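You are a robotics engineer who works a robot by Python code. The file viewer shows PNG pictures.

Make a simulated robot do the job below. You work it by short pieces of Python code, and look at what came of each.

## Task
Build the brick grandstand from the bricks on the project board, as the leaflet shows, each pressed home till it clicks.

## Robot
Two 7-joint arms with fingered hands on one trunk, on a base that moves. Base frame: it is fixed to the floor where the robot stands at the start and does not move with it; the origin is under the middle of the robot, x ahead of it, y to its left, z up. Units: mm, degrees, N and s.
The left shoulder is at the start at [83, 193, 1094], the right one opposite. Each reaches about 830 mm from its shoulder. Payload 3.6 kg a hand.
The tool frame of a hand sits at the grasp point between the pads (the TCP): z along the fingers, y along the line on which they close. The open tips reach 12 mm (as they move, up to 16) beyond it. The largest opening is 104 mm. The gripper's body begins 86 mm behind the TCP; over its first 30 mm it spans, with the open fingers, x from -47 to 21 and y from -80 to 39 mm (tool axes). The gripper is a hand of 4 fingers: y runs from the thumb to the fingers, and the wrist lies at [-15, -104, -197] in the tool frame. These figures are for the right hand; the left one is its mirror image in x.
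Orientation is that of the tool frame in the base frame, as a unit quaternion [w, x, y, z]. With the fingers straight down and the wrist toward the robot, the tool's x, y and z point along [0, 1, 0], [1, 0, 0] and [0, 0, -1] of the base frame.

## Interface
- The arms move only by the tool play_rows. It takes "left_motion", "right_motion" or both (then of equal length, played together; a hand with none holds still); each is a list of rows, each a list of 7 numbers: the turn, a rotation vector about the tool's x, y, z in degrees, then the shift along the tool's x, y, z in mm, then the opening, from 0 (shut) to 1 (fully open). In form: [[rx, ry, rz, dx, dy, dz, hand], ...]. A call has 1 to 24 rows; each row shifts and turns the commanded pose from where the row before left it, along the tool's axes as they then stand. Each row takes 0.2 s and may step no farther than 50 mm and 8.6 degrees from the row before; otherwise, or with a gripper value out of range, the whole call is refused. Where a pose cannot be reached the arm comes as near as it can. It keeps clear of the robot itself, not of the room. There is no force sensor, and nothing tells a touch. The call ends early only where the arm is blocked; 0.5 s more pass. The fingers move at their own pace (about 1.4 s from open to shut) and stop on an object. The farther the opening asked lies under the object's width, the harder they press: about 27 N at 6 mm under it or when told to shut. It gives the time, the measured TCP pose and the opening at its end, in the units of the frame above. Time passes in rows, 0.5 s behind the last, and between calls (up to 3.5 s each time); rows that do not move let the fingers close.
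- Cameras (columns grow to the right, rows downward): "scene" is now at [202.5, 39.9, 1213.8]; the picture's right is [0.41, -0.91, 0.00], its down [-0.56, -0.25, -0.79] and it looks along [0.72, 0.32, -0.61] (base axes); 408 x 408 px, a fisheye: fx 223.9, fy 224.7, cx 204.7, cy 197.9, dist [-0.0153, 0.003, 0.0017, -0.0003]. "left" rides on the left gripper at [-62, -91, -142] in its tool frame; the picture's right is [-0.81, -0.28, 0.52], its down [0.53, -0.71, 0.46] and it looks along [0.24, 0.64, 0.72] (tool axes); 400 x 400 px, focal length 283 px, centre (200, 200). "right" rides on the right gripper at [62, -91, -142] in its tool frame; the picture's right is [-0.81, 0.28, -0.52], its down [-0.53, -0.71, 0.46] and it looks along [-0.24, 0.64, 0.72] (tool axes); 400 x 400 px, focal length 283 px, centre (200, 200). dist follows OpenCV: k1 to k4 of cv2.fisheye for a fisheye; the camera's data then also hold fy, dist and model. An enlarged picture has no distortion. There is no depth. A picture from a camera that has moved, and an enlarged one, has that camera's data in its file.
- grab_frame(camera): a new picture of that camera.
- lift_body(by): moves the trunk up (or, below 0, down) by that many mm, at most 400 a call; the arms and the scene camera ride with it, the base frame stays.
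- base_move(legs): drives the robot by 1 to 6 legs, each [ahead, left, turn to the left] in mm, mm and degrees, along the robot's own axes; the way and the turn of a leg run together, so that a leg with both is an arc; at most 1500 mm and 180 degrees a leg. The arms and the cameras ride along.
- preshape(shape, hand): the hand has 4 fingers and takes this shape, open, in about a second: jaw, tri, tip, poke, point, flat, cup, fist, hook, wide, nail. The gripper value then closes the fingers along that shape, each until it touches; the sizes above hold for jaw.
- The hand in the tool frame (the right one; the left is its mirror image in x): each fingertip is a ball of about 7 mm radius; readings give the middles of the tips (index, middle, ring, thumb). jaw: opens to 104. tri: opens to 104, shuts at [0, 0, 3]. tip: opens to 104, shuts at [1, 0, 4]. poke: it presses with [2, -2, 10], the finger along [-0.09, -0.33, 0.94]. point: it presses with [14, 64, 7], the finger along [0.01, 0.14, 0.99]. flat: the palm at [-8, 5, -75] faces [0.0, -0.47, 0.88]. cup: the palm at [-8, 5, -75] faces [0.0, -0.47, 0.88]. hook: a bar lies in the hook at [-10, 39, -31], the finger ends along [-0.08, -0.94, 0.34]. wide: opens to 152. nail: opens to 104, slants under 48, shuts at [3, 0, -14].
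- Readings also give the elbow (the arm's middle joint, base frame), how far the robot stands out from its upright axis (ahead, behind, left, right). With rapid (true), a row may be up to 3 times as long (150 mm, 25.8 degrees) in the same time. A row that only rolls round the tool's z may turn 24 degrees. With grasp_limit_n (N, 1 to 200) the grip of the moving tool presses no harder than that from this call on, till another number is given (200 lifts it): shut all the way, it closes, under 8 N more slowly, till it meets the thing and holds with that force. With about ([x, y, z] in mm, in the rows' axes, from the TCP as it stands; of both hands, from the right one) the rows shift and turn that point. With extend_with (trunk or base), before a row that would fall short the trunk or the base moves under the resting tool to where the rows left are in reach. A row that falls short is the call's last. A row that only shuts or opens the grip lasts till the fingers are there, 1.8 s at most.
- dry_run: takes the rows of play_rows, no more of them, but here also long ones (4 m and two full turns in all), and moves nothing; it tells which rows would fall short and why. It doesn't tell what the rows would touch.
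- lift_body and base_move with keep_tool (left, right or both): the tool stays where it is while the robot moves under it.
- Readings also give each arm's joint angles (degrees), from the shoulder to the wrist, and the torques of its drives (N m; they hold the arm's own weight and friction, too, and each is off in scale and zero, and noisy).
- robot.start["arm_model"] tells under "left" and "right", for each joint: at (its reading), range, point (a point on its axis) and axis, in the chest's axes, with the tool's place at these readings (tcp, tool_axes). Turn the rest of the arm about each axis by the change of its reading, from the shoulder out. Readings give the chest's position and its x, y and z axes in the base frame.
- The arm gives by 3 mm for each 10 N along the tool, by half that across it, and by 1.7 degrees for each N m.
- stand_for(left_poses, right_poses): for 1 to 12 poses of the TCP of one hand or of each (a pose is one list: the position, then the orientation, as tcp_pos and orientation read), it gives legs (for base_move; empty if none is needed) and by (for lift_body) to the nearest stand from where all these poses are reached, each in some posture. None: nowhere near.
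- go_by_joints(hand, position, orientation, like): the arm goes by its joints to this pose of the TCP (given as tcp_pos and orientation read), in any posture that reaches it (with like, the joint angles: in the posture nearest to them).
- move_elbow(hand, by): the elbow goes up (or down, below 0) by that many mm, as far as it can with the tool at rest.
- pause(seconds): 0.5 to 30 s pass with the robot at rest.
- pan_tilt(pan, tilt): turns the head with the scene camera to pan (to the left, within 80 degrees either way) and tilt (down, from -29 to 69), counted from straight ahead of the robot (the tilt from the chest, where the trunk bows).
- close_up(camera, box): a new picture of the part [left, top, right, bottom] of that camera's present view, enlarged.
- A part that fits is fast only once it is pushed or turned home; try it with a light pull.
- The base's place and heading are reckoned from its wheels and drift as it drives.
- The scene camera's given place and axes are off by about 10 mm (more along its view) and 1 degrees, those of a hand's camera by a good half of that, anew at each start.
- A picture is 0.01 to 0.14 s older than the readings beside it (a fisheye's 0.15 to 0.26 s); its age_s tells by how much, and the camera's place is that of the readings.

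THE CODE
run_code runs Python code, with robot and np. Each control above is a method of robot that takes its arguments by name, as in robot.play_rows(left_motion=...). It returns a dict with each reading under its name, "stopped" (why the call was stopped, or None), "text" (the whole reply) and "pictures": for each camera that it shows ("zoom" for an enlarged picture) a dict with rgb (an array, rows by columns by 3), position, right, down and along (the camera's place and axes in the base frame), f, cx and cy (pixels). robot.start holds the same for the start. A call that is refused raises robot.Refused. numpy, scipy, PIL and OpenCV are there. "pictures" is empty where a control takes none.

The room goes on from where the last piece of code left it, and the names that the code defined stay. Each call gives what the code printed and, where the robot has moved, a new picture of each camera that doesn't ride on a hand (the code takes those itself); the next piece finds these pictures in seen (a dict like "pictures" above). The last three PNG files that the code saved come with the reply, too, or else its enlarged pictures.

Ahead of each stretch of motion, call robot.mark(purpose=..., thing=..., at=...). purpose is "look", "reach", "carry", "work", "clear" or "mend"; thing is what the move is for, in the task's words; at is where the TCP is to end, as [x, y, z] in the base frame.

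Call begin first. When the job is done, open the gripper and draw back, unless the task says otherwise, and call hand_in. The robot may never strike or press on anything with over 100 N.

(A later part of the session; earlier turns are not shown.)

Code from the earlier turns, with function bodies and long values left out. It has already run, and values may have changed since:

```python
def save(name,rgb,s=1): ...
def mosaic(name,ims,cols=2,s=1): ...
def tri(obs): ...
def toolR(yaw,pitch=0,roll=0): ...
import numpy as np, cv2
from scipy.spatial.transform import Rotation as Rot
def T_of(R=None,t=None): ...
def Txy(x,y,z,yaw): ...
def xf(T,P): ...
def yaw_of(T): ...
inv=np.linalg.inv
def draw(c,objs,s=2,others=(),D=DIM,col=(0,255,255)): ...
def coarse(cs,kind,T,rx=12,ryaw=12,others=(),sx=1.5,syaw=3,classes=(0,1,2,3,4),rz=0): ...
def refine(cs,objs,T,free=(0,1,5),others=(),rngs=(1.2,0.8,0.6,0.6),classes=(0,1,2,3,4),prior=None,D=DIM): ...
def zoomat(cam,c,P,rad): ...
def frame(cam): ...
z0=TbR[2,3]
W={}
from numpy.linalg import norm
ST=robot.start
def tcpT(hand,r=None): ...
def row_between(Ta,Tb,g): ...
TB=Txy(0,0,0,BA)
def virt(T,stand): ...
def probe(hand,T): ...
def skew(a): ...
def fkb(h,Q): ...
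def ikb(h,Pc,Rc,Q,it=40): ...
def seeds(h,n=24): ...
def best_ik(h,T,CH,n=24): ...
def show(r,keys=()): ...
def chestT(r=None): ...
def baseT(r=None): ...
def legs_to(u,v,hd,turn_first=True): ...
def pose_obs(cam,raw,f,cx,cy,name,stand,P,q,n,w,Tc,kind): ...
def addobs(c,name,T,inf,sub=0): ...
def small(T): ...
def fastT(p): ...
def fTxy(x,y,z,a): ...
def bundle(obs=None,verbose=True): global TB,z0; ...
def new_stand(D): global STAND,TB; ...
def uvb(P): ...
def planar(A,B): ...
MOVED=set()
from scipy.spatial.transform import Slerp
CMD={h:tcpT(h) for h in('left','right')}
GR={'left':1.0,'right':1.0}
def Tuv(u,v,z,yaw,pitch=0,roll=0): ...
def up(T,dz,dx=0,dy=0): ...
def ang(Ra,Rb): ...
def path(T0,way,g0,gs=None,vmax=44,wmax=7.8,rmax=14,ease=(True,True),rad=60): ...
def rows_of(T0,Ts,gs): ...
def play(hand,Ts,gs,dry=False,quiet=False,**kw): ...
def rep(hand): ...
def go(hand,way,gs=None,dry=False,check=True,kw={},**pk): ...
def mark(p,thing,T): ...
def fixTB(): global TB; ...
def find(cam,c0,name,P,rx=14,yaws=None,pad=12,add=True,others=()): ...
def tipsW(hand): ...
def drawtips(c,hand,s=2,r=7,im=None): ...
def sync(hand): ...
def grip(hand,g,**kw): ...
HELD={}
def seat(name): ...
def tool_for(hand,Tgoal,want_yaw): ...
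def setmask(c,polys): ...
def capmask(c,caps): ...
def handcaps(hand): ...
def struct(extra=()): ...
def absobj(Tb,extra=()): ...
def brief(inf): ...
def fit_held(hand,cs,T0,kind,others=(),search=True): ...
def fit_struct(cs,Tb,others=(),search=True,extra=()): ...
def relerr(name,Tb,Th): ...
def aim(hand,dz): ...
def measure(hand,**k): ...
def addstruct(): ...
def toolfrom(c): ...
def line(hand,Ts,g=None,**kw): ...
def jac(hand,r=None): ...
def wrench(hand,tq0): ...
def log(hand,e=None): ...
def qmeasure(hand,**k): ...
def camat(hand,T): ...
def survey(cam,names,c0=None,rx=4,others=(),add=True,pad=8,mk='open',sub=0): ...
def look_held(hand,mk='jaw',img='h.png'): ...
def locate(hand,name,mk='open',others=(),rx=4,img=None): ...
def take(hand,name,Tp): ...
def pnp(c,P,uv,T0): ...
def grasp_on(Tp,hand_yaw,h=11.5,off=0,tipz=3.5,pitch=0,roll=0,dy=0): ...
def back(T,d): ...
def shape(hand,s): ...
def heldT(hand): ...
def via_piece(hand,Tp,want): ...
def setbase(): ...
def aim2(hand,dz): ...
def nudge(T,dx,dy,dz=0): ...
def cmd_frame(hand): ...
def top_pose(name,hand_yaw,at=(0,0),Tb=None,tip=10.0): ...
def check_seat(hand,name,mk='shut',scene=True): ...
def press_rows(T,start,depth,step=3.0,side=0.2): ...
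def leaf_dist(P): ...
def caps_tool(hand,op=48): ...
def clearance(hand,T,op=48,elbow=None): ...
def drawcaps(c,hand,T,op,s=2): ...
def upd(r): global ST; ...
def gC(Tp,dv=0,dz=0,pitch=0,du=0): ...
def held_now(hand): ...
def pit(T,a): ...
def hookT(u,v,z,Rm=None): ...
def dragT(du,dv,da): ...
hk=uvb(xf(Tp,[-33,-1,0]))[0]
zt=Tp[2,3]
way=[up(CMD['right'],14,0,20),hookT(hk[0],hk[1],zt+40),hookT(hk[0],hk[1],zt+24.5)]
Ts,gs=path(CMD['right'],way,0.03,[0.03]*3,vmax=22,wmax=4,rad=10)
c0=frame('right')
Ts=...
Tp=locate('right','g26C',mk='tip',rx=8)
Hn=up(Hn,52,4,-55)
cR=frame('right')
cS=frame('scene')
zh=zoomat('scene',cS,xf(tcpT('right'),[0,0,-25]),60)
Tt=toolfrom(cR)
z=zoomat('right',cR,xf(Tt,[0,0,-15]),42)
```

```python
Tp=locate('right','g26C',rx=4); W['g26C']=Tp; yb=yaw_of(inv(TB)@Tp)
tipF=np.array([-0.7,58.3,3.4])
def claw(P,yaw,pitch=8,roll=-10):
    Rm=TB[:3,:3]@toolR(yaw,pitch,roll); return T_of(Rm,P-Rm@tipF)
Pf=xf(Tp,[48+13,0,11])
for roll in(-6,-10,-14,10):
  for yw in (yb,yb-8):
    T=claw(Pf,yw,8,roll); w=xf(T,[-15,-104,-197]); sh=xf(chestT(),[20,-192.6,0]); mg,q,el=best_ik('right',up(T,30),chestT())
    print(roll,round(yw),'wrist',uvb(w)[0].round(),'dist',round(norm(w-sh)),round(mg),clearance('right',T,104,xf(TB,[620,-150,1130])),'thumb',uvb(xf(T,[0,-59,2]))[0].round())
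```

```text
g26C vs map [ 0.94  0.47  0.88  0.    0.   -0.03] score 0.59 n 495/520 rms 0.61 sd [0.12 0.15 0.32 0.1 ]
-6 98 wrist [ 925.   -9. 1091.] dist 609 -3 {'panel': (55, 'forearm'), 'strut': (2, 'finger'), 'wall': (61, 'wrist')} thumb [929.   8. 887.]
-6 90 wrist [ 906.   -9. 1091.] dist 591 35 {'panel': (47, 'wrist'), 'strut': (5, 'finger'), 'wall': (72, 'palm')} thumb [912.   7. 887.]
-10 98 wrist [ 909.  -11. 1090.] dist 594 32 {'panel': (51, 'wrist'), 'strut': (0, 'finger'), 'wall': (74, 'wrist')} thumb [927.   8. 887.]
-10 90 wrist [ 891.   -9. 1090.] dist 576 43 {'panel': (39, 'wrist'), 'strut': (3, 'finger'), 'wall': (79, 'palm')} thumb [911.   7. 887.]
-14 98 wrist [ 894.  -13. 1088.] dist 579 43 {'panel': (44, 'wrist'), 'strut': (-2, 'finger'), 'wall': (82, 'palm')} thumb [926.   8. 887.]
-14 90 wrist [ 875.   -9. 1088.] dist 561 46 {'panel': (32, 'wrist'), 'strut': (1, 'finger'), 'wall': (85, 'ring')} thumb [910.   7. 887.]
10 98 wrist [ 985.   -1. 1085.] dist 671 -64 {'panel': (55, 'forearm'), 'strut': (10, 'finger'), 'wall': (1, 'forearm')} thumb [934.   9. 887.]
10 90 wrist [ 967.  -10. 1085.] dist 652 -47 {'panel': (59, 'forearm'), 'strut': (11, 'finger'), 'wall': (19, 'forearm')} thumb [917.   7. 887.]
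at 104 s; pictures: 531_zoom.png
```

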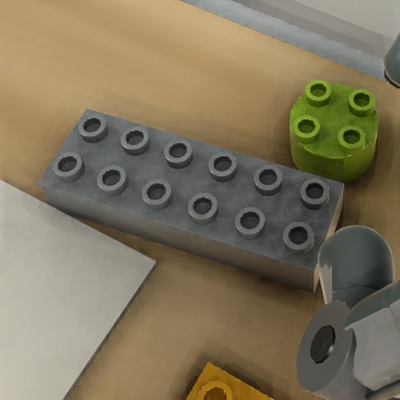

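```python
Pf=xf(Tp,[48+11,-4,11]); C0=claw(Pf,94)
way=[up(C0,36,6,-22),up(C0,26,0,-2),C0]
way[0][:3,:3]=Slerp([0,1],Rot.from_matrix([CMD['right'][:3,:3],C0[:3,:3]]))(0.85).as_matrix()
Ts,gs=path(CMD['right'],way,1,[1,1,1],vmax=20,rad=10)
for T in Ts: print(uvb(T[:3,3])[0].round(),clearance('right',T,96,xf(TB,[620,-170,1130])),'tips z',(xf(T,[[8,58,3],[-9,58,4],[0,-59,2]])[:,2]-z0).round())
print(play('right',Ts,gs,dry=True))
```

```text
[928.   8. 924.] {'panel': (65, 'cam'), 'strut': (134, 'thumb'), 'wall': (12, 'finger')} tips z [64. 55. 66.]
[928.  10. 924.] {'panel': (65, 'cam'), 'strut': (136, 'thumb'), 'wall': (12, 'finger')} tips z [65. 56. 64.]
[928.  13. 923.] {'panel': (64, 'cam'), 'strut': (129, 'finger'), 'wall': (14, 'finger')} tips z [65. 57. 62.]
[928.  17. 922.] {'panel': (64, 'cam'), 'strut': (120, 'finger'), 'wall': (16, 'finger')} tips z [65. 58. 60.]
[928.  20. 922.] {'panel': (64, 'cam'), 'strut': (111, 'finger'), 'wall': (20, 'finger')} tips z [65. 59. 59.]
[928.  23. 921.] {'panel': (65, 'cam'), 'strut': (103, 'finger'), 'wall': (25, 'finger')} tips z [64. 59. 58.]
[928.  26. 920.] {'panel': (65, 'cam'), 'strut': (94, 'finger'), 'wall': (30, 'finger')} tips z [63. 59. 57.]
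[928.  30. 920.] {'panel': (66, 'cam'), 'strut': (85, 'finger'), 'wall': (37, 'palm')} tips z [61. 58. 57.]
[928.  33. 919.] {'panel': (67, 'cam'), 'strut': (76, 'finger'), 'wall': (40, 'palm')} tips z [59. 57. 57.]
[927.  36. 918.] {'panel': (68, 'cam'), 'strut': (66, 'finger'), 'wall': (44, 'palm')} tips z [57. 55. 58.]
[927.  39. 917.] {'panel': (69, 'cam'), 'strut': (55, 'finger'), 'wall': (49, 'palm')} tips z [54. 54. 58.]
[927.  42. 916.] {'panel': (66, 'wrist'), 'strut': (43, 'finger'), 'wall': (55, 'palm')} tips z [50. 51. 59.]
[924.  53. 912.] {'panel': (52, 'wrist'), 'strut': (26, 'finger'), 'wall': (63, 'palm')} tips z [43. 45. 57.]
[922.  61. 904.] {'panel': (43, 'wrist'), 'strut': (12, 'finger'), 'wall': (72, 'palm')} tips z [34. 36. 52.]
[921.  64. 892.] {'panel': (46, 'wrist'), 'strut': (9, 'finger'), 'wall': (73, 'palm')} tips z [21. 23. 39.]
[921.  64. 884.] {'panel': (48, 'wrist'), 'strut': (7, 'finger'), 'wall': (73, 'palm')} tips z [13. 15. 32.]
[921.  65. 881.] {'panel': (49, 'wrist'), 'strut': (7, 'finger'), 'wall': (73, 'palm')} tips z [10. 12. 28.]
17 rows: every row is in reach
True
at 104 s; pictures: scene
```

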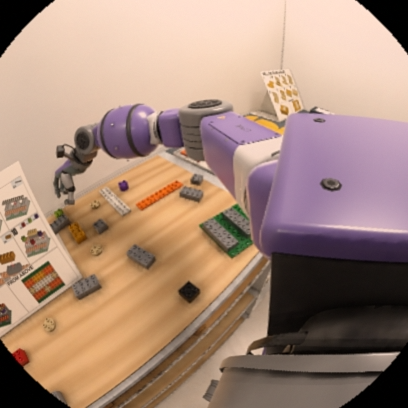

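```python
mark('work','slide the third grey 2x6 brick out from behind the leaflet',up(C0,0,4,-76))
shape('right','tri'); play('right',Ts,gs)
c0=frame('right'); Tt=toolfrom(c0); T2=locate('right','g26C',rx=4,img='a.png'); print(xf(inv(T2),xf(Tt,ST['right_fingertips'])).round(1))
```

```text
tri 96.3 [[7.9, 54.9, 4.4], [-8.9, 53.7, 4.7], [-25.2, -7.3, -55.2], [2.0, -57.8, 2.5]] None
right t 108.5 uv [919.15  65.35 883.3 ] meas-cmd(tool) [ 1.83  0.5  -2.77 -0.17 -0.39  0.1 ] w 101.9 q [105.3, 31.2, -76.6, 37.0, 103.8, -67.4, -78.0] elb [ 630. -106. 1123.] chest z 1182.7
g26C vs map [ 0.35 -0.09 -0.52  0.    0.    0.14] score 0.47 n 242/297 rms 0.75 sd [0.19 0.28 0.42 0.21]
[[ 61.    5.7  12.3]
 [ 60.5 -11.8  14. ]
 [  2.5 -12.3  83.5]
 [-56.5   7.4  30.3]]
at 108 s; pictures: scene, a.png
```

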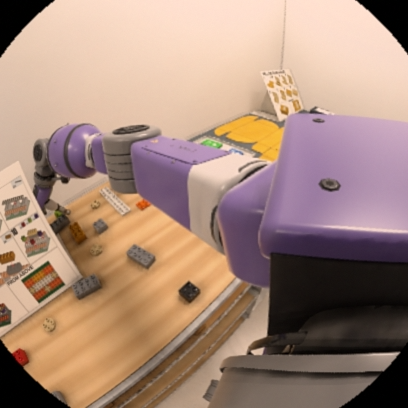

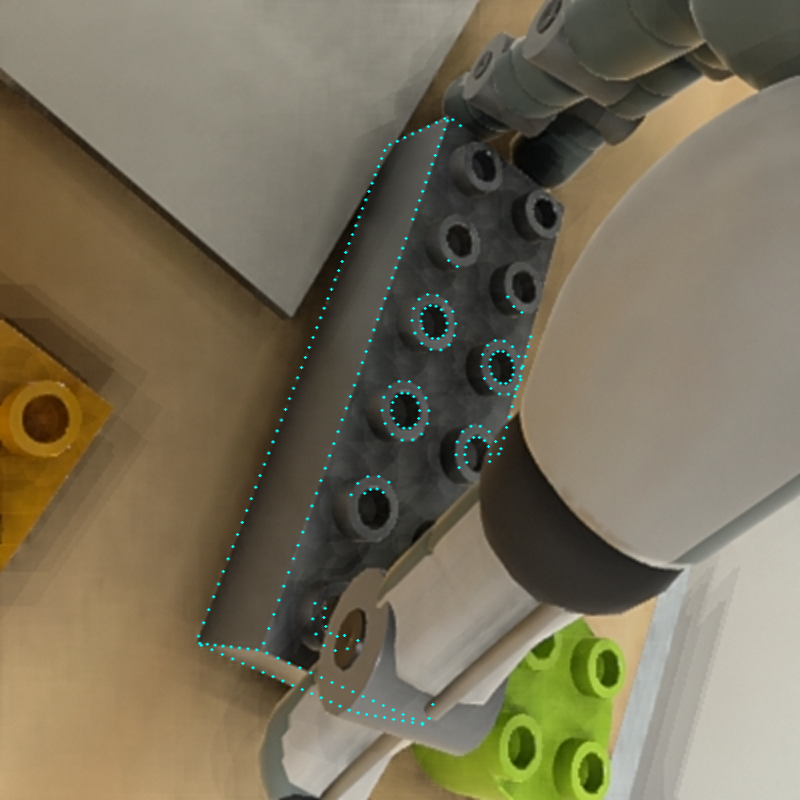

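```python
T0=CMD['right']; hook=xf(T0,tipF)
def dragT(du,dv,da,dz=-2):
    Rz=Rot.from_euler('z',da,degrees=True).as_matrix(); return T_of(Rz@T0[:3,:3],hook+Rz@(T0[:3,3]-hook)+TB[:3,:3]@[du,dv,dz])
Ts=[dragT(0,-5,0,-1),dragT(0.5,-13,-1),dragT(1,-25,-2),dragT(1.5,-39,-3),dragT(2,-53,-3),dragT(2,-66,-3),dragT(2,-76,-3),dragT(2,-81,-3)]
line('right',Ts)
W['g26C']=TB@Txy(922,-12,z0,92)
cS=frame('scene'); c0=frame('right')
z2=zoomat('scene',cS,W['g26C'][:3,3],90)
mosaic('b.png',[draw(c0,[('b26',W['g26C'])]),draw(z2,[('b26',W['g26C'])])])
```

```text
right t 110.4 uv [917.54 -16.39 879.1 ] meas-cmd(tool) [ 2.85 -1.4   1.09 -0.02  0.08 -0.22] w 102.0 q [104.0, 41.8, -77.4, 42.8, 107.0, -67.6, -80.4] elb [ 619. -168. 1120.] chest z 1183.2
at 110 s; pictures: scene, b.png
```

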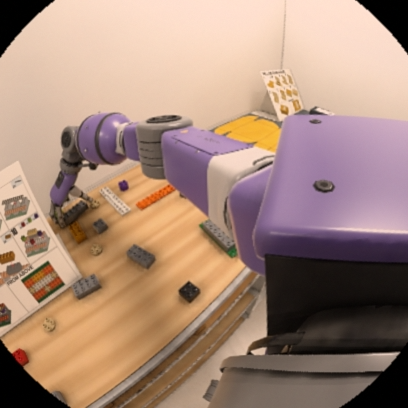

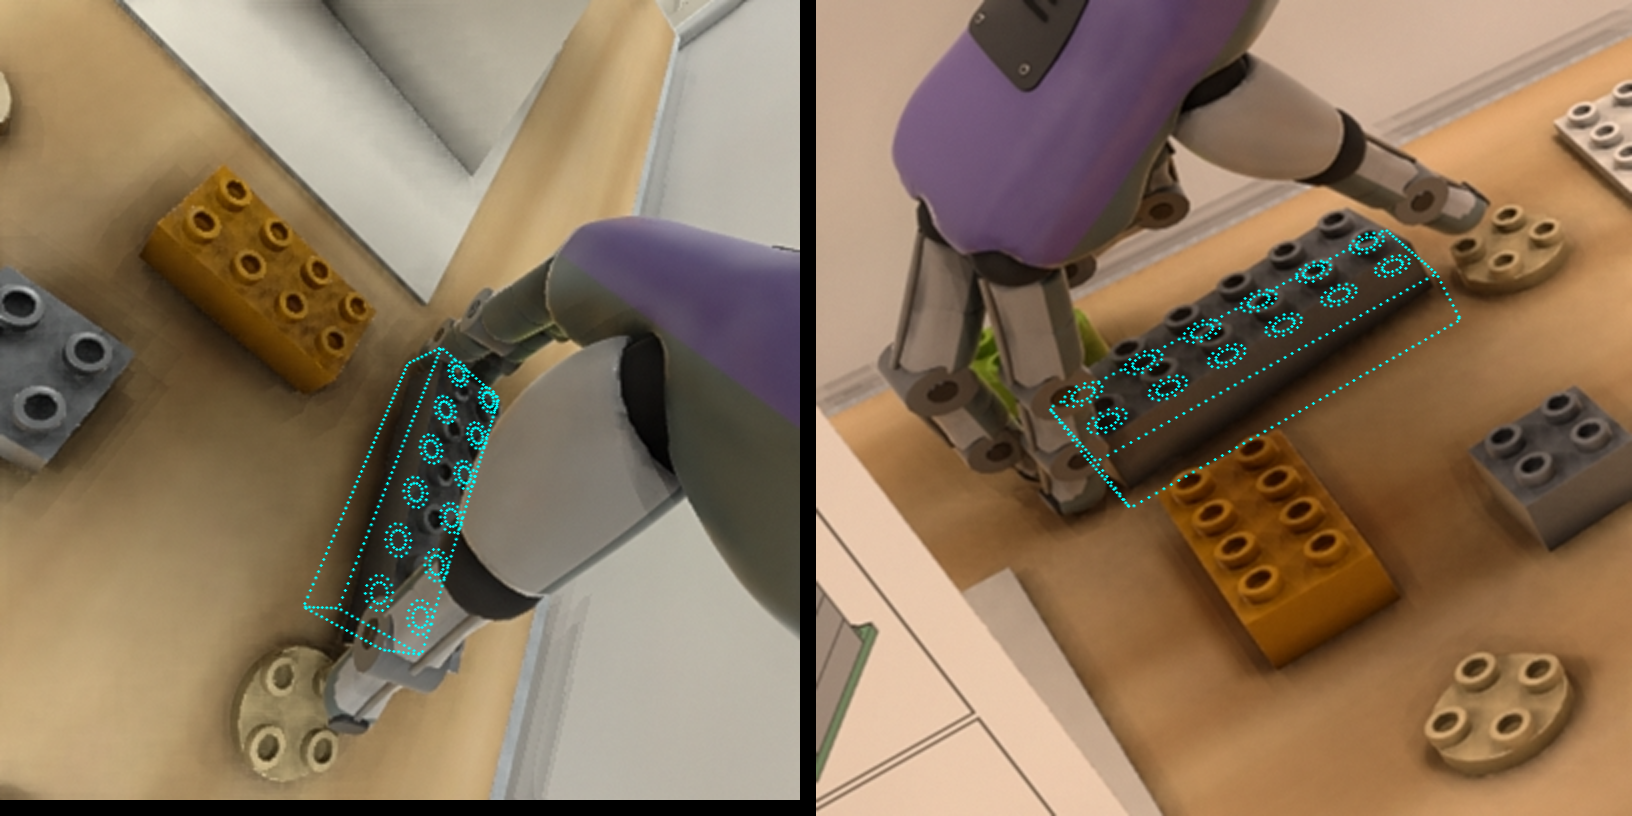

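```python
W['g26C']=TB@Txy(929,-12,z0,97)
z2=capmask(z2,handcaps('right')); T,s_=coarse([z2],'b26',W['g26C'],rx=6,ryaw=4,sx=1,syaw=1); T,inf=refine([z2],'b26',T); W['g26C']=T; print(uvb(T[:3,3]),yaw_of(inv(TB)@T),s_)
G=grasp_on(T,0,h=10,off=-8,roll=4); Hv=up(grasp_on(T,0,h=10,off=-8,roll=10),32)
cur=CMD['right']; way=[up(cur,36,0,4),Hv]
Ts,gs=path(cur,way,1,[1,0.44],vmax=20,rad=15)
print([(clearance('right',T_,g*100,np.array(ST['right_elbow']))['panel'][0],clearance('right',T_,g*100)['wall'][0]) for T_,g in zip(Ts+[G],gs+[.44])])
```

```text
[[935.11 -11.79 858.68]] 100.12087716103747 0.40010474284832853
[(97, 73), (90, 73), (89, 68), (93, 62), (96, 56), (100, 50), (93, 45), (84, 41), (76, 37), (67, 34), (59, 32), (52, 31), (47, 31), (44, 31), (42, 32), (29, 32)]
at 110 s; pictures: none, as the robot has not moved
```

```python
mark('reach','third grey 2x6 brick',G)
assert play('right',Ts,gs,dry=True); play('right',Ts,gs)
Tp=locate('right','g26C',rx=4); W['g26C']=Tp
G=grasp_on(Tp,0,h=10.5,off=-4,roll=2); go('right',[back(G,12),G],[0.42,0.40],vmax=20,check=False)
tq0=np.array(ST['right_joint torques'])
T2=locate('right','g26C',rx=3,mk='jaw'); print(xf(inv(T2),xf(CMD['right'],ST['right_fingertips'])).round(1))
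cS=frame('scene'); z2=zoomat('scene',cS,Tp[:3,3]+[0,0,15],45); c0=frame('right'); z1=zoomat('right',c0,CMD['right'][:3,3],45)
mosaic('b.png',[drawtips(z1,'right',im=draw(z1,[('b26',T2)])),drawtips(z2,'right')])
```

```text
15 rows: every row is in reach
right t 113.8 uv [935.52 -21.9  902.9 ] meas-cmd(tool) [-1.62 -1.37  0.96  0.09  0.08  0.17] w 44.8 q [108.4, 55.0, -90.0, 70.4, 76.7, -44.2, 34.0] elb [ 592. -227. 1140.] chest z 1183.0
g26C vs map [ 0.37  3.83 -0.26  0.    0.    0.11] score 0.56 n 357/375 rms 0.63 sd [0.06 0.21 0.37 0.14]
right t 115.2 uv [931.33 -16.8  872.8 ] meas-cmd(tool) [-0.51 -0.78 -0.41  0.13  0.46 -0.37] w 41.2 q [109.1, 52.1, -95.7, 72.1, 66.2, -44.8, 42.1] elb [ 601. -216. 1138.] chest z 1181.5
g26C vs map [-1.01 -0.51 -0.23  0.    0.   -0.07] score 0.6 n 292/299 rms 0.67 sd [0.11 0.32 0.41 0.22]
[[  4.7 -27.1   9.9]
 [-11.5 -26.5   8.6]
 [-29.5   7.3  67.9]
 [ -4.   30.3  11.2]]
at 115 s; pictures: scene, b.png
```

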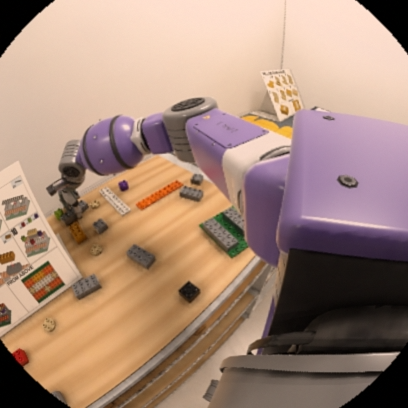

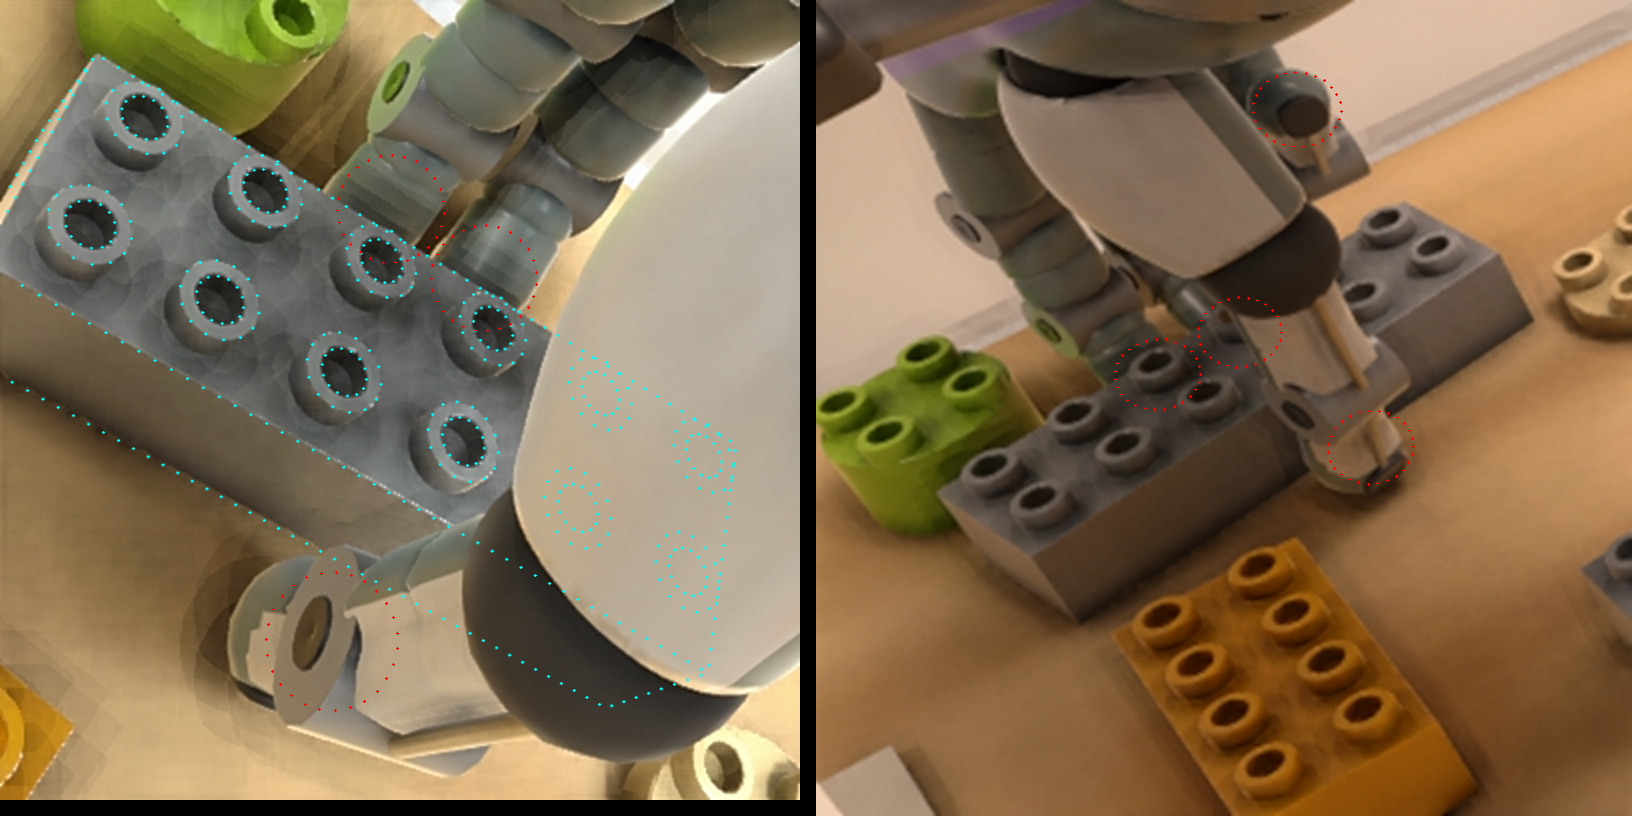

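```python
G=CMD['right']; take('right','g26C',T2)
G2=G@T_of(t=[0,1.2,0])
play('right',[up(G2,0.4),up(G2,2.2),up(G2,6),up(G2,10)],[0.2]*4,grasp_limit_n=200); print(wrench('right',tq0)[0],ST['right_fingertips'])
look_held('right'); held_now('right')
```

```text
right t 117.1 uv [930.92 -15.51 882.7 ] meas-cmd(tool) [ 0.96 -1.84 -0.61  0.17  0.12 -0.21] w 20.1 q [109.8, 52.5, -95.2, 72.5, 66.7, -45.9, 41.4] elb [ 599. -216. 1143.] chest z 1181.5
[-0.07 -0.18 -0.05] [[8.5, 16.7, 4.0], [-9.3, 17.8, 3.4], [-24.2, -6.6, -55.0], [-0.2, -19.4, 3.4]]
held n 71/324 rms 0.96 sd [0.99 1.49 1.66 1.39 1.65 1.29] moved [ 0.27 -2.45  2.61  0.63  0.36  1.89]
tips in piece frame [[4.7, -13.5, 7.8], [-13.1, -14.1, 7.6], [-29.8, 11.5, 65.0], [-2.9, 22.9, 7.6]]
piece uv [935.47 -12.01 869.85] yaw 102.2 corner heights [11.72 11.3  11.06 10.64]
at 117 s; pictures: scene, h.png
```

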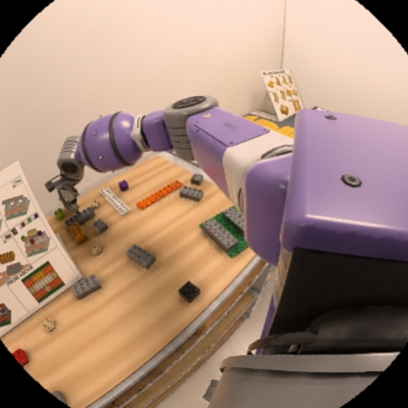

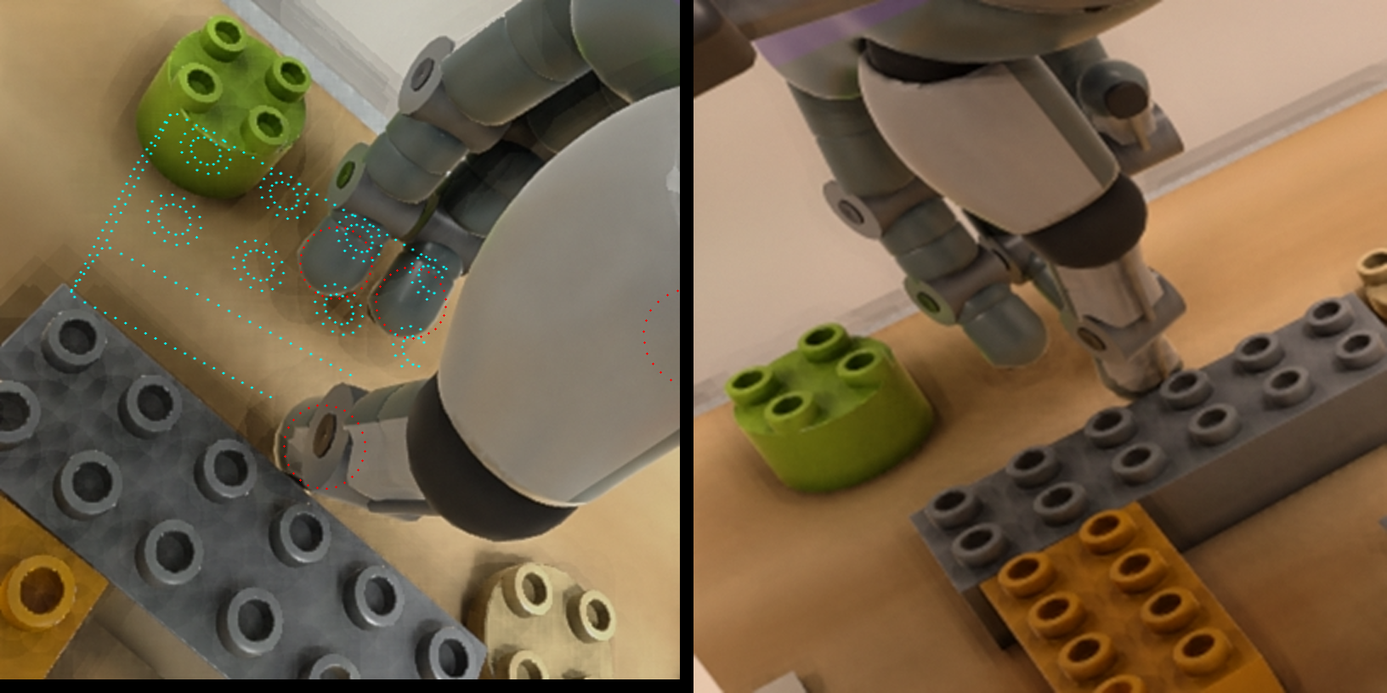

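```python
del HELD['right']
cS=frame('scene'); z2=capmask(zoomat('scene',cS,xf(TB,[880,-10,z0+10]),85),handcaps('right'))
Ty,s1=coarse([z2],'b24',W['yellow'],rx=12,ryaw=12,sx=1.5,syaw=2); Ty,inf=refine([z2],'b24',Ty)
T,s_=coarse([z2],'b26',TB@Txy(893,-14,z0,88),rx=14,ryaw=12,sx=1.5,syaw=2,others=[('b24',Ty)]); T,inf=refine([z2],'b26',T,others=[('b24',Ty)])
print('g26C',uvb(T[:3,3]),yaw_of(inv(TB)@T),s_,'yellow',uvb(Ty[:3,3]),yaw_of(inv(TB)@Ty),s1)
W['g26C']=T; W['yellow']=Ty; MOVED.add('yellow')
save('a.png',draw(z2,[('b26',T),('b24',Ty)]))
```

```text
g26C [[892.92 -14.93 858.68]] 88.00620255269854 0.4802344430087825 yellow [[845.95  14.75 858.68]] -1.0251448558804441 0.45239201024941306
at 117 s; pictures: a.png
```

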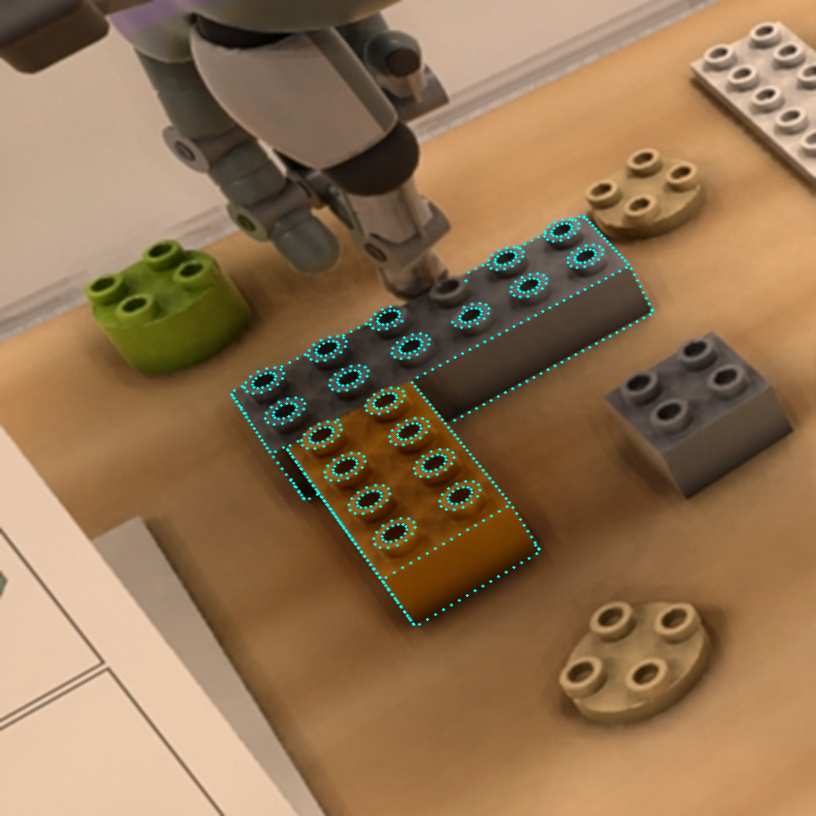

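```python
Tp=W['g26C']; G=grasp_on(Tp,0,h=11.5,off=-7,roll=4); cur=CMD['right']; mark('mend','third grey 2x6 brick',G)
Hv=up(grasp_on(Tp,0,h=11.5,off=-7,roll=9),24)
way=[up(cur,17,2,0),Hv]; Ts,gs=path(cur,way,0.2,[0.2,0.42],vmax=14,rad=8)
print([clearance('right',T_,44,np.array(ST['right_elbow']))['panel'] for T_ in Ts+[G]])
play('right',Ts,gs)
Tp=locate('right','g26C',rx=4,others=[('b24',W['yellow'])]); G=grasp_on(Tp,0,h=11.5,off=-7,roll=4)
go('right',[back(G,10),G],[0.40,0.40],vmax=14,check=False); tq0=np.array(ST['right_joint torques'])
T2=locate('right','g26C',rx=3,mk='jaw',others=[('b24',W['yellow'])]); print(xf(inv(T2),xf(CMD['right'],ST['right_fingertips'])).round(1)); take('right','g26C',T2)
grip('right',0.2,grasp_limit_n=1.5); rep('right'); print(wrench('right',tq0)[0])
look_held('right'); held_now('right')
```

```text
[(18, 'cam'), (18, 'cam'), (18, 'cam'), (20, 'cam'), (22, 'cam'), (24, 'cam'), (24, 'cam'), (8, 'cam')]
right t 119.0 uv [890.24 -21.99 898.4 ] meas-cmd(tool) [ 0.51 -2.44 -0.7   0.1  -0.05 -0.14] w 43.4 q [109.1, 61.1, -92.9, 89.1, 57.0, -51.9, 65.5] elb [ 575. -255. 1146.] chest z 1181.5
g26C vs map [ 2.19  6.07 -0.22  0.    0.   -1.51] score 0.26 n 316/331 rms 0.70 sd [0.07 0.24 0.4  0.15]
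Traceback (most recent call last):
  File "code86", line 7, in <module>
    Tp=locate('right','g26C',rx=4,others=[('b24',W['yellow'])]); G=grasp_on(Tp,0,h=11.5,off=-7,roll=4)
  File "code44", line 9, in locate
    assert s_>0.3
           ^^^^^^
AssertionError
at 119 s; pictures: scene, 568_zoom.png
```

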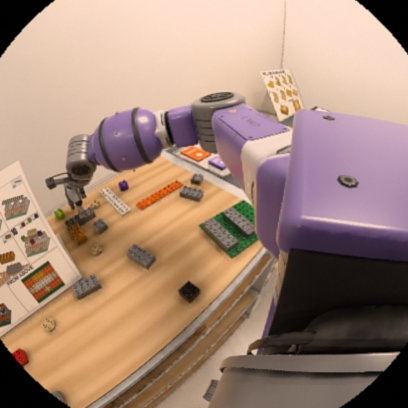

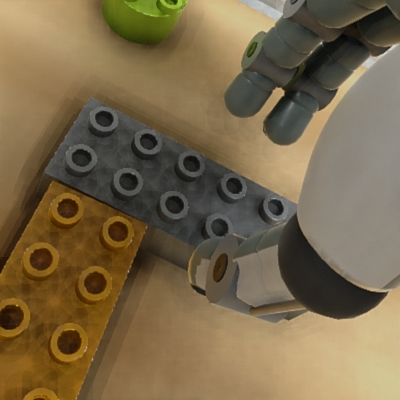

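```python
W['yellow']=locate('right','yellow',rx=9); print(uvb(W['yellow'][:3,3]))
Tp=locate('right','g26C',rx=9,others=[('b24',W['yellow'])]); W['g26C']=Tp; print(uvb(Tp[:3,3])); G=grasp_on(Tp,0,h=11.5,off=-8,roll=5)
print(clearance('right',G,44,np.array(ST['right_elbow'])))
go('right',[back(G,12),G],[0.40,0.40],vmax=14,check=False); tq0=np.array(ST['right_joint torques'])
T2=locate('right','g26C',rx=3,mk='jaw',others=[('b24',W['yellow'])]); print(xf(inv(T2),xf(CMD['right'],ST['right_fingertips'])).round(1)); take('right','g26C',T2)
grip('right',0.2,grasp_limit_n=1.5); rep('right'); print(wrench('right',tq0)[0])
look_held('right'); held_now('right')
```

```text
yellow vs map [-5.2   2.84 -0.45  0.    0.   -0.67] score 0.58 n 349/355 rms 0.91 sd [0.09 0.05 0.31 0.15]
[[840.8   17.68 858.22]]
g26C vs map [ 2.18  6.01 -0.29  0.    0.   -1.53] score 0.6 n 324/338 rms 0.71 sd [0.07 0.24 0.4  0.15]
[[886.99 -12.54 858.38]]
{'panel': (8, 'cam'), 'strut': (86, 'cam'), 'wall': (83, 'finger')}
right t 121.0 uv [886.83 -21.16 874.8 ] meas-cmd(tool) [-0.19  0.37 -1.45  0.12  0.25  0.  ] w 43.3 q [107.7, 58.5, -95.2, 88.5, 51.9, -54.0, 70.5] elb [ 581. -247. 1141.] chest z 1184.8
g26C vs map [-1.94 -2.7   2.12  0.    0.    0.24] score 0.42 n 301/305 rms 0.79 sd [0.09 0.29 0.39 0.19]
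[[  1.5 -27.4  12. ]
 [-17.1 -28.6  10. ]
 [-36.8   6.2  67.9]
 [ -7.   28.9  12.1]]
grip 24.9 [[9.8, 19.6, 4.8], [-9.2, 20.2, 3.8], [-24.9, -7.5, -56.0], [0.7, -23.3, 2.6]] None
right t 122.5 uv [888.18 -23.09 877.3 ] meas-cmd(tool) [-0.59 -1.43 -1.57  0.12  0.06  0.04] w 24.9 q [107.9, 58.6, -95.1, 88.6, 51.9, -54.1, 70.4] elb [ 583. -244. 1143.] chest z 1184.8
[-0.46  3.06 -2.8 ]
held n 296/318 rms 0.77 sd [0.22 0.42 0.45 0.51 0.52 0.33] moved [ 0.02  2.05 -3.41 -0.07 -0.07 -0.49]
tips in piece frame [[2.5, -22.2, 14.8], [-16.5, -22.9, 14.1], [-37.6, 4.6, 72.3], [-7.0, 20.6, 16.2]]
piece uv [886.52 -13.85 860.05] yaw 86.1 corner heights [1.32 1.37 1.38 1.43]
at 123 s; pictures: scene, h.png
```

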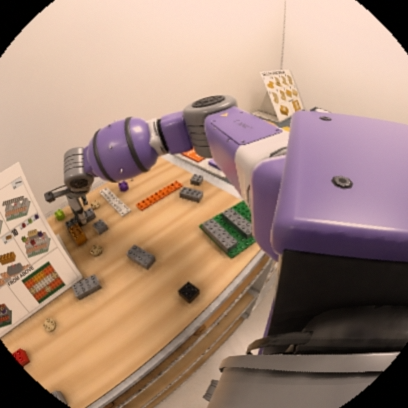

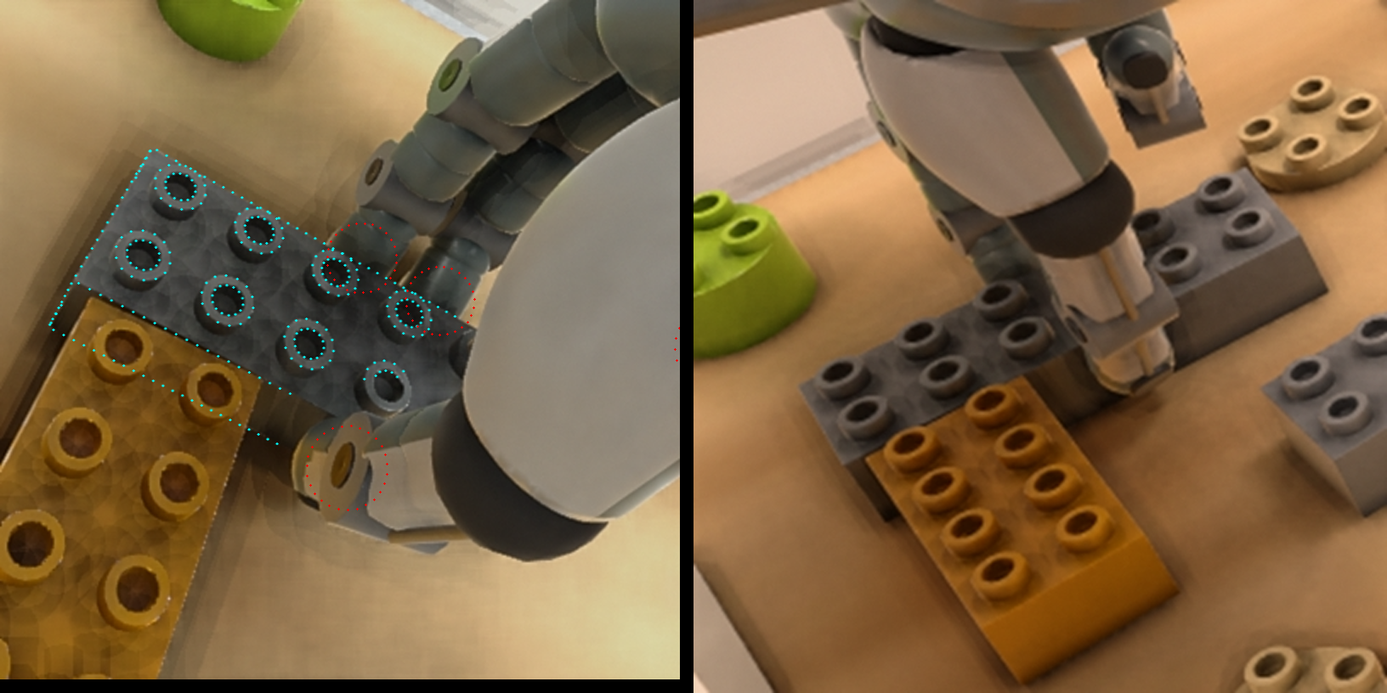

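```python
G=CMD['right']@T_of(t=[0,0,0]); mark('carry','third grey 2x6 brick',tool_for('right',W['base']@seat('g26C'),78))
line('right',[up(G,6,1,-1),up(G,13,2,-3)]); print(wrench('right',tq0)[0],ST['right_fingertips'])
look_held('right'); held_now('right')
```

```text
right t 123.6 uv [887.64 -23.44 888.7 ] meas-cmd(tool) [ 1.75 -4.13  0.24  0.29  0.09 -0.04] w 23.5 q [108.9, 59.1, -94.4, 88.8, 53.5, -55.2, 68.8] elb [ 581. -249. 1146.] chest z 1184.8
[ 0.25 -1.04 -2.21] [[9.2, 17.3, 3.7], [-8.6, 17.3, 4.3], [-24.9, -7.5, -56.0], [0.0, -19.8, 3.5]]
held n 125/329 rms 1.14 sd [0.39 0.83 1.04 1.1  0.92 0.58] moved [ 2.2   4.48 -1.31  1.28  1.26  4.24]
tips in piece frame [[-2.6, -23.9, 17.6], [-20.1, -22.7, 15.0], [-41.2, 4.8, 72.6], [-9.1, 13.7, 16.0]]
piece uv [883.47 -13.38 868.99] yaw 90.4 corner heights [11.67 10.89  9.74  8.96]
at 124 s; pictures: scene, h.png
```

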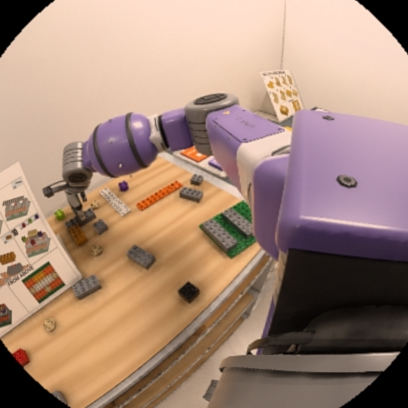

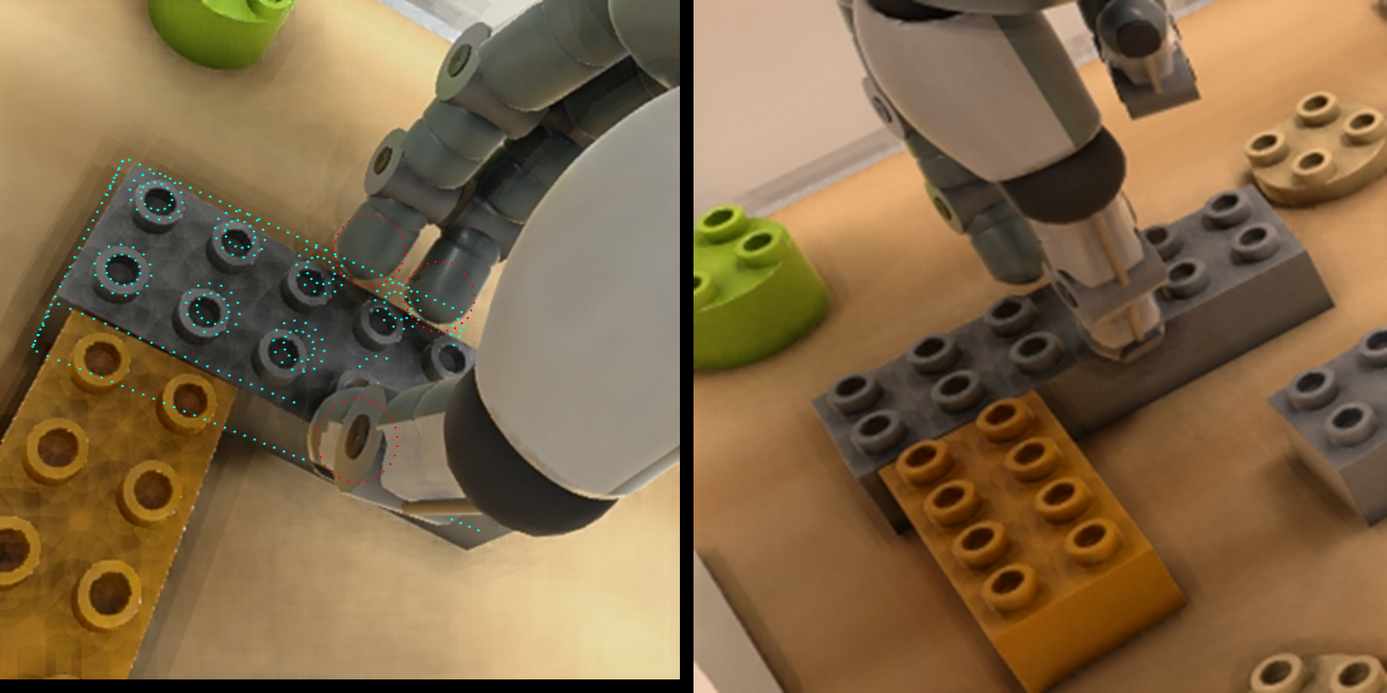

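```python
del HELD['right']; mark('mend','third grey 2x6 brick',G)
cur=CMD['right']; r=upd(robot.play_rows(right_motion=[[0,0,0,0,0,0,0.40]],grasp_limit_n=200)); GR['right']=0.40
Tp=locate('right','g26C',rx=6,others=[('b24',W['yellow'])]); W['g26C']=Tp; G=grasp_on(Tp,0,h=11.5,off=-8,roll=3,dy=0.5)
go('right',[G],vmax=9,check=False); tq0=np.array(ST['right_joint torques'])
T2=locate('right','g26C',rx=3,mk='jaw',others=[('b24',W['yellow'])]); print(xf(inv(T2),xf(CMD['right'],ST['right_fingertips'])).round(1)); take('right','g26C',T2)
grip('right',27.5/104); rep('right'); print(wrench('right',tq0)[0])
look_held('right'); held_now('right')
```

```text
g26C vs map [-0.77  1.56 -0.09  0.    0.   -0.05] score 0.55 n 327/339 rms 0.74 sd [0.08 0.23 0.36 0.16]
right t 125.7 uv [884.2  -23.34 874.7 ] meas-cmd(tool) [-1.92 -1.05 -1.52 -0.22 -0.09 -0.06] w 41.8 q [107.6, 57.9, -95.1, 89.2, 50.0, -56.5, 70.9] elb [ 584. -242. 1142.] chest z 1184.8
g26C vs map [ 1.15  0.73  0.38  0.    0.   -0.07] score 0.61 n 306/315 rms 0.72 sd [0.09 0.29 0.37 0.19]
[[ -0.5 -29.9  11.7]
 [-17.8 -29.3  11. ]
 [-37.3   5.3  69.6]
 [ -9.8  26.3  12.1]]
grip 26.7 [[8.0, 17.9, 3.3], [-9.1, 19.0, 3.1], [-24.5, -7.0, -59.2], [1.0, -18.2, 1.8]] None
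right t 127.0 uv [886.28 -22.77 877.  ] meas-cmd(tool) [-1.23  0.57 -3.21 -0.05  0.07  0.03] w 26.7 q [107.7, 57.9, -95.0, 89.2, 49.9, -56.5, 70.9] elb [ 584. -248. 1140.] chest z 1184.8
[ 0.15  3.08 -1.31]
held n 314/338 rms 0.67 sd [0.15 0.41 0.41 0.49 0.36 0.26] moved [-0.04 -0.02 -1.61  2.21 -0.1  -0.46]
tips in piece frame [[-0.9, -19.0, 14.7], [-17.9, -20.3, 14.2], [-36.5, 8.2, 74.5], [-8.3, 17.0, 14.3]]
piece uv [886.2  -13.03 859.28] yaw 86.0 corner heights [ 1.17 -0.    1.22  0.05]
at 127 s; pictures: scene, h.png
```

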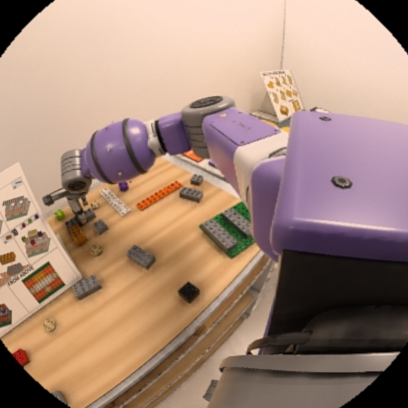

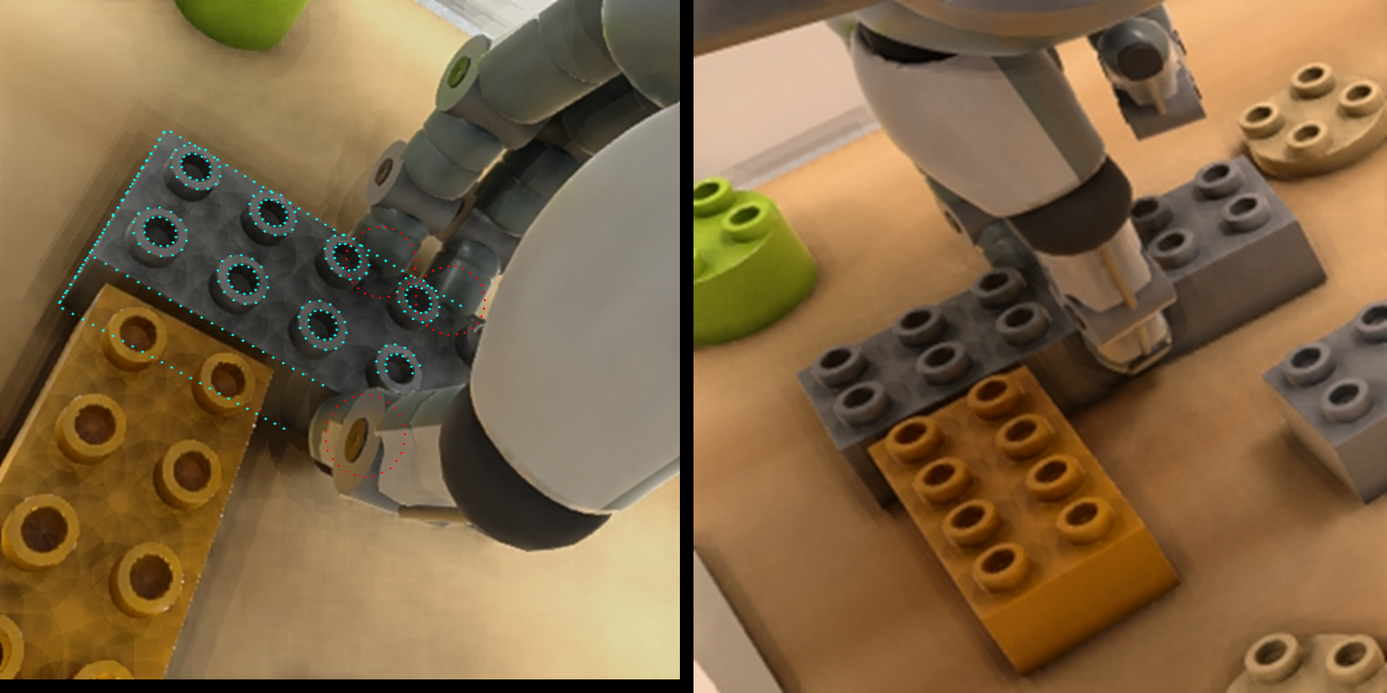

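```python
import time, inspect
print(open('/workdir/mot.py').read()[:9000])
look_held('right',mk='jaw'); held_now('right')
print(ST['right_grip_width'], ST['right_fingertips'])
```

```text
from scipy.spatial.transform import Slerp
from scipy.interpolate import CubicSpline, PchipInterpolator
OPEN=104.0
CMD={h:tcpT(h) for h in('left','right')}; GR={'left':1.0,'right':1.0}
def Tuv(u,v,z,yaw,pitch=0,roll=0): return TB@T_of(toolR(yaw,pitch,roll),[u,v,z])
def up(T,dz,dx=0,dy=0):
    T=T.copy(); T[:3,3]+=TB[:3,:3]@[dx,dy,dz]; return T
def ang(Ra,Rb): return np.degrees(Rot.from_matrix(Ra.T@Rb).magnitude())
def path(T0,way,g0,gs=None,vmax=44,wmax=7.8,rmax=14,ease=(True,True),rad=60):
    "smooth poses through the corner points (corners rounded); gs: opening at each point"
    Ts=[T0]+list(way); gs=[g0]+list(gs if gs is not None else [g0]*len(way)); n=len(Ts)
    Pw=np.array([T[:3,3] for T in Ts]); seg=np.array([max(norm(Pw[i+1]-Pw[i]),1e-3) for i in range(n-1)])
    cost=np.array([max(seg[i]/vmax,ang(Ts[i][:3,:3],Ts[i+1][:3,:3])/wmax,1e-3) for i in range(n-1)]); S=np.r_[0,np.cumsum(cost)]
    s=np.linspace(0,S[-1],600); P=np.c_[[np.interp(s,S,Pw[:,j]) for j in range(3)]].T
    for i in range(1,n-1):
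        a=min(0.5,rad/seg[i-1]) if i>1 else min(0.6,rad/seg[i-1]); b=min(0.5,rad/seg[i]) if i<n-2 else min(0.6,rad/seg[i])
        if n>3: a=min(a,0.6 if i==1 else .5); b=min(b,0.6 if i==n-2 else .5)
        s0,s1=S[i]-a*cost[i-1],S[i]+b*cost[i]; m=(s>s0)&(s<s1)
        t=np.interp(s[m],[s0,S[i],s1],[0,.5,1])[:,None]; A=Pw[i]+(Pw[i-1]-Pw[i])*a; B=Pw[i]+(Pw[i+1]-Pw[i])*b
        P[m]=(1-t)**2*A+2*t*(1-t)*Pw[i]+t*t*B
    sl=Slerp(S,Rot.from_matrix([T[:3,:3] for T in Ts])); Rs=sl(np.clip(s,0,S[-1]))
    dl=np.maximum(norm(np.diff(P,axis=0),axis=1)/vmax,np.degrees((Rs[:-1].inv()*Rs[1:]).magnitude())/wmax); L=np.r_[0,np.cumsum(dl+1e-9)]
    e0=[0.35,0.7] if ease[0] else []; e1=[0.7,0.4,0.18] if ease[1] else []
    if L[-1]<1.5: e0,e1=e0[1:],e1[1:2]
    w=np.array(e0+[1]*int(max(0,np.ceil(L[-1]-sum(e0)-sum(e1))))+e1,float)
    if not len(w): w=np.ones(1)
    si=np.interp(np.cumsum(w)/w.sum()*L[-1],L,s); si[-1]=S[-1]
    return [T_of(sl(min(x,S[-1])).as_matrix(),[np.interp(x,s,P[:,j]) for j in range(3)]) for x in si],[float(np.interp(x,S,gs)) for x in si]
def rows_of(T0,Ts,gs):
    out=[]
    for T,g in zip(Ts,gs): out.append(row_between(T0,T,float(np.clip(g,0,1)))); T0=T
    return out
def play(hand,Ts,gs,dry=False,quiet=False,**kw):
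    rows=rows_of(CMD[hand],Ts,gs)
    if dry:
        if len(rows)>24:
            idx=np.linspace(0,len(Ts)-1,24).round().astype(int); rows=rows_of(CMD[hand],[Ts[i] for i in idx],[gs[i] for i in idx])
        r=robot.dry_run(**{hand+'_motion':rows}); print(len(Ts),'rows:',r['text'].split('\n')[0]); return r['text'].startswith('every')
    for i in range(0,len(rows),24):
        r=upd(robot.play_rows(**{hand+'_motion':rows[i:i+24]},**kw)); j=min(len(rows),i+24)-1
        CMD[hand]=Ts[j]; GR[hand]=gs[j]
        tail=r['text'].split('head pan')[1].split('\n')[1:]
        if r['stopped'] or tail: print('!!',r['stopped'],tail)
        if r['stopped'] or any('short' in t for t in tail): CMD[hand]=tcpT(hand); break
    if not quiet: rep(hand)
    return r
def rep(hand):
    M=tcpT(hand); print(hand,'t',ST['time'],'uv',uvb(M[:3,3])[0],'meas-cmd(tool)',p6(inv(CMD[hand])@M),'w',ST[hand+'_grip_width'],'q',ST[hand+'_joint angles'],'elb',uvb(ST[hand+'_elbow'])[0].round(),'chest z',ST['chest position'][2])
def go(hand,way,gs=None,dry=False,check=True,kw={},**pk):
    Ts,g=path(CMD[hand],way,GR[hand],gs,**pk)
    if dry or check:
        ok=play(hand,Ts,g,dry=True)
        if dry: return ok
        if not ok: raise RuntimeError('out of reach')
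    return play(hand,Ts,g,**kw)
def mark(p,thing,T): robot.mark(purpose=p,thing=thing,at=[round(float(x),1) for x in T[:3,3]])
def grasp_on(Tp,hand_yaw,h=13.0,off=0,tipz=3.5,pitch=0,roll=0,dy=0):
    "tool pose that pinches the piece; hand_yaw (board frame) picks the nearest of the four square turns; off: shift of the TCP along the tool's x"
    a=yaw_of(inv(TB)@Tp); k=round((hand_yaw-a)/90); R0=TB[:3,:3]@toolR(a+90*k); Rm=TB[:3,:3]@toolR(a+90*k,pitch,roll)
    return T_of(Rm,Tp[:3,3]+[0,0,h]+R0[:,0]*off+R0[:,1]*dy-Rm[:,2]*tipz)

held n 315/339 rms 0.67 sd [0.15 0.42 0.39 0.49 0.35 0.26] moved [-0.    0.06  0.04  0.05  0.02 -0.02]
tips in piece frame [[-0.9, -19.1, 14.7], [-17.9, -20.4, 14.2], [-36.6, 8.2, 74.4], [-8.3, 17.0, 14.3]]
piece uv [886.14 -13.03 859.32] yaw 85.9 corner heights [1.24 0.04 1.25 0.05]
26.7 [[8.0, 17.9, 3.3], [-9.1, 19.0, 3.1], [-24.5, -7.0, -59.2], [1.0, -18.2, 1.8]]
at 127 s; pictures: h.png
```

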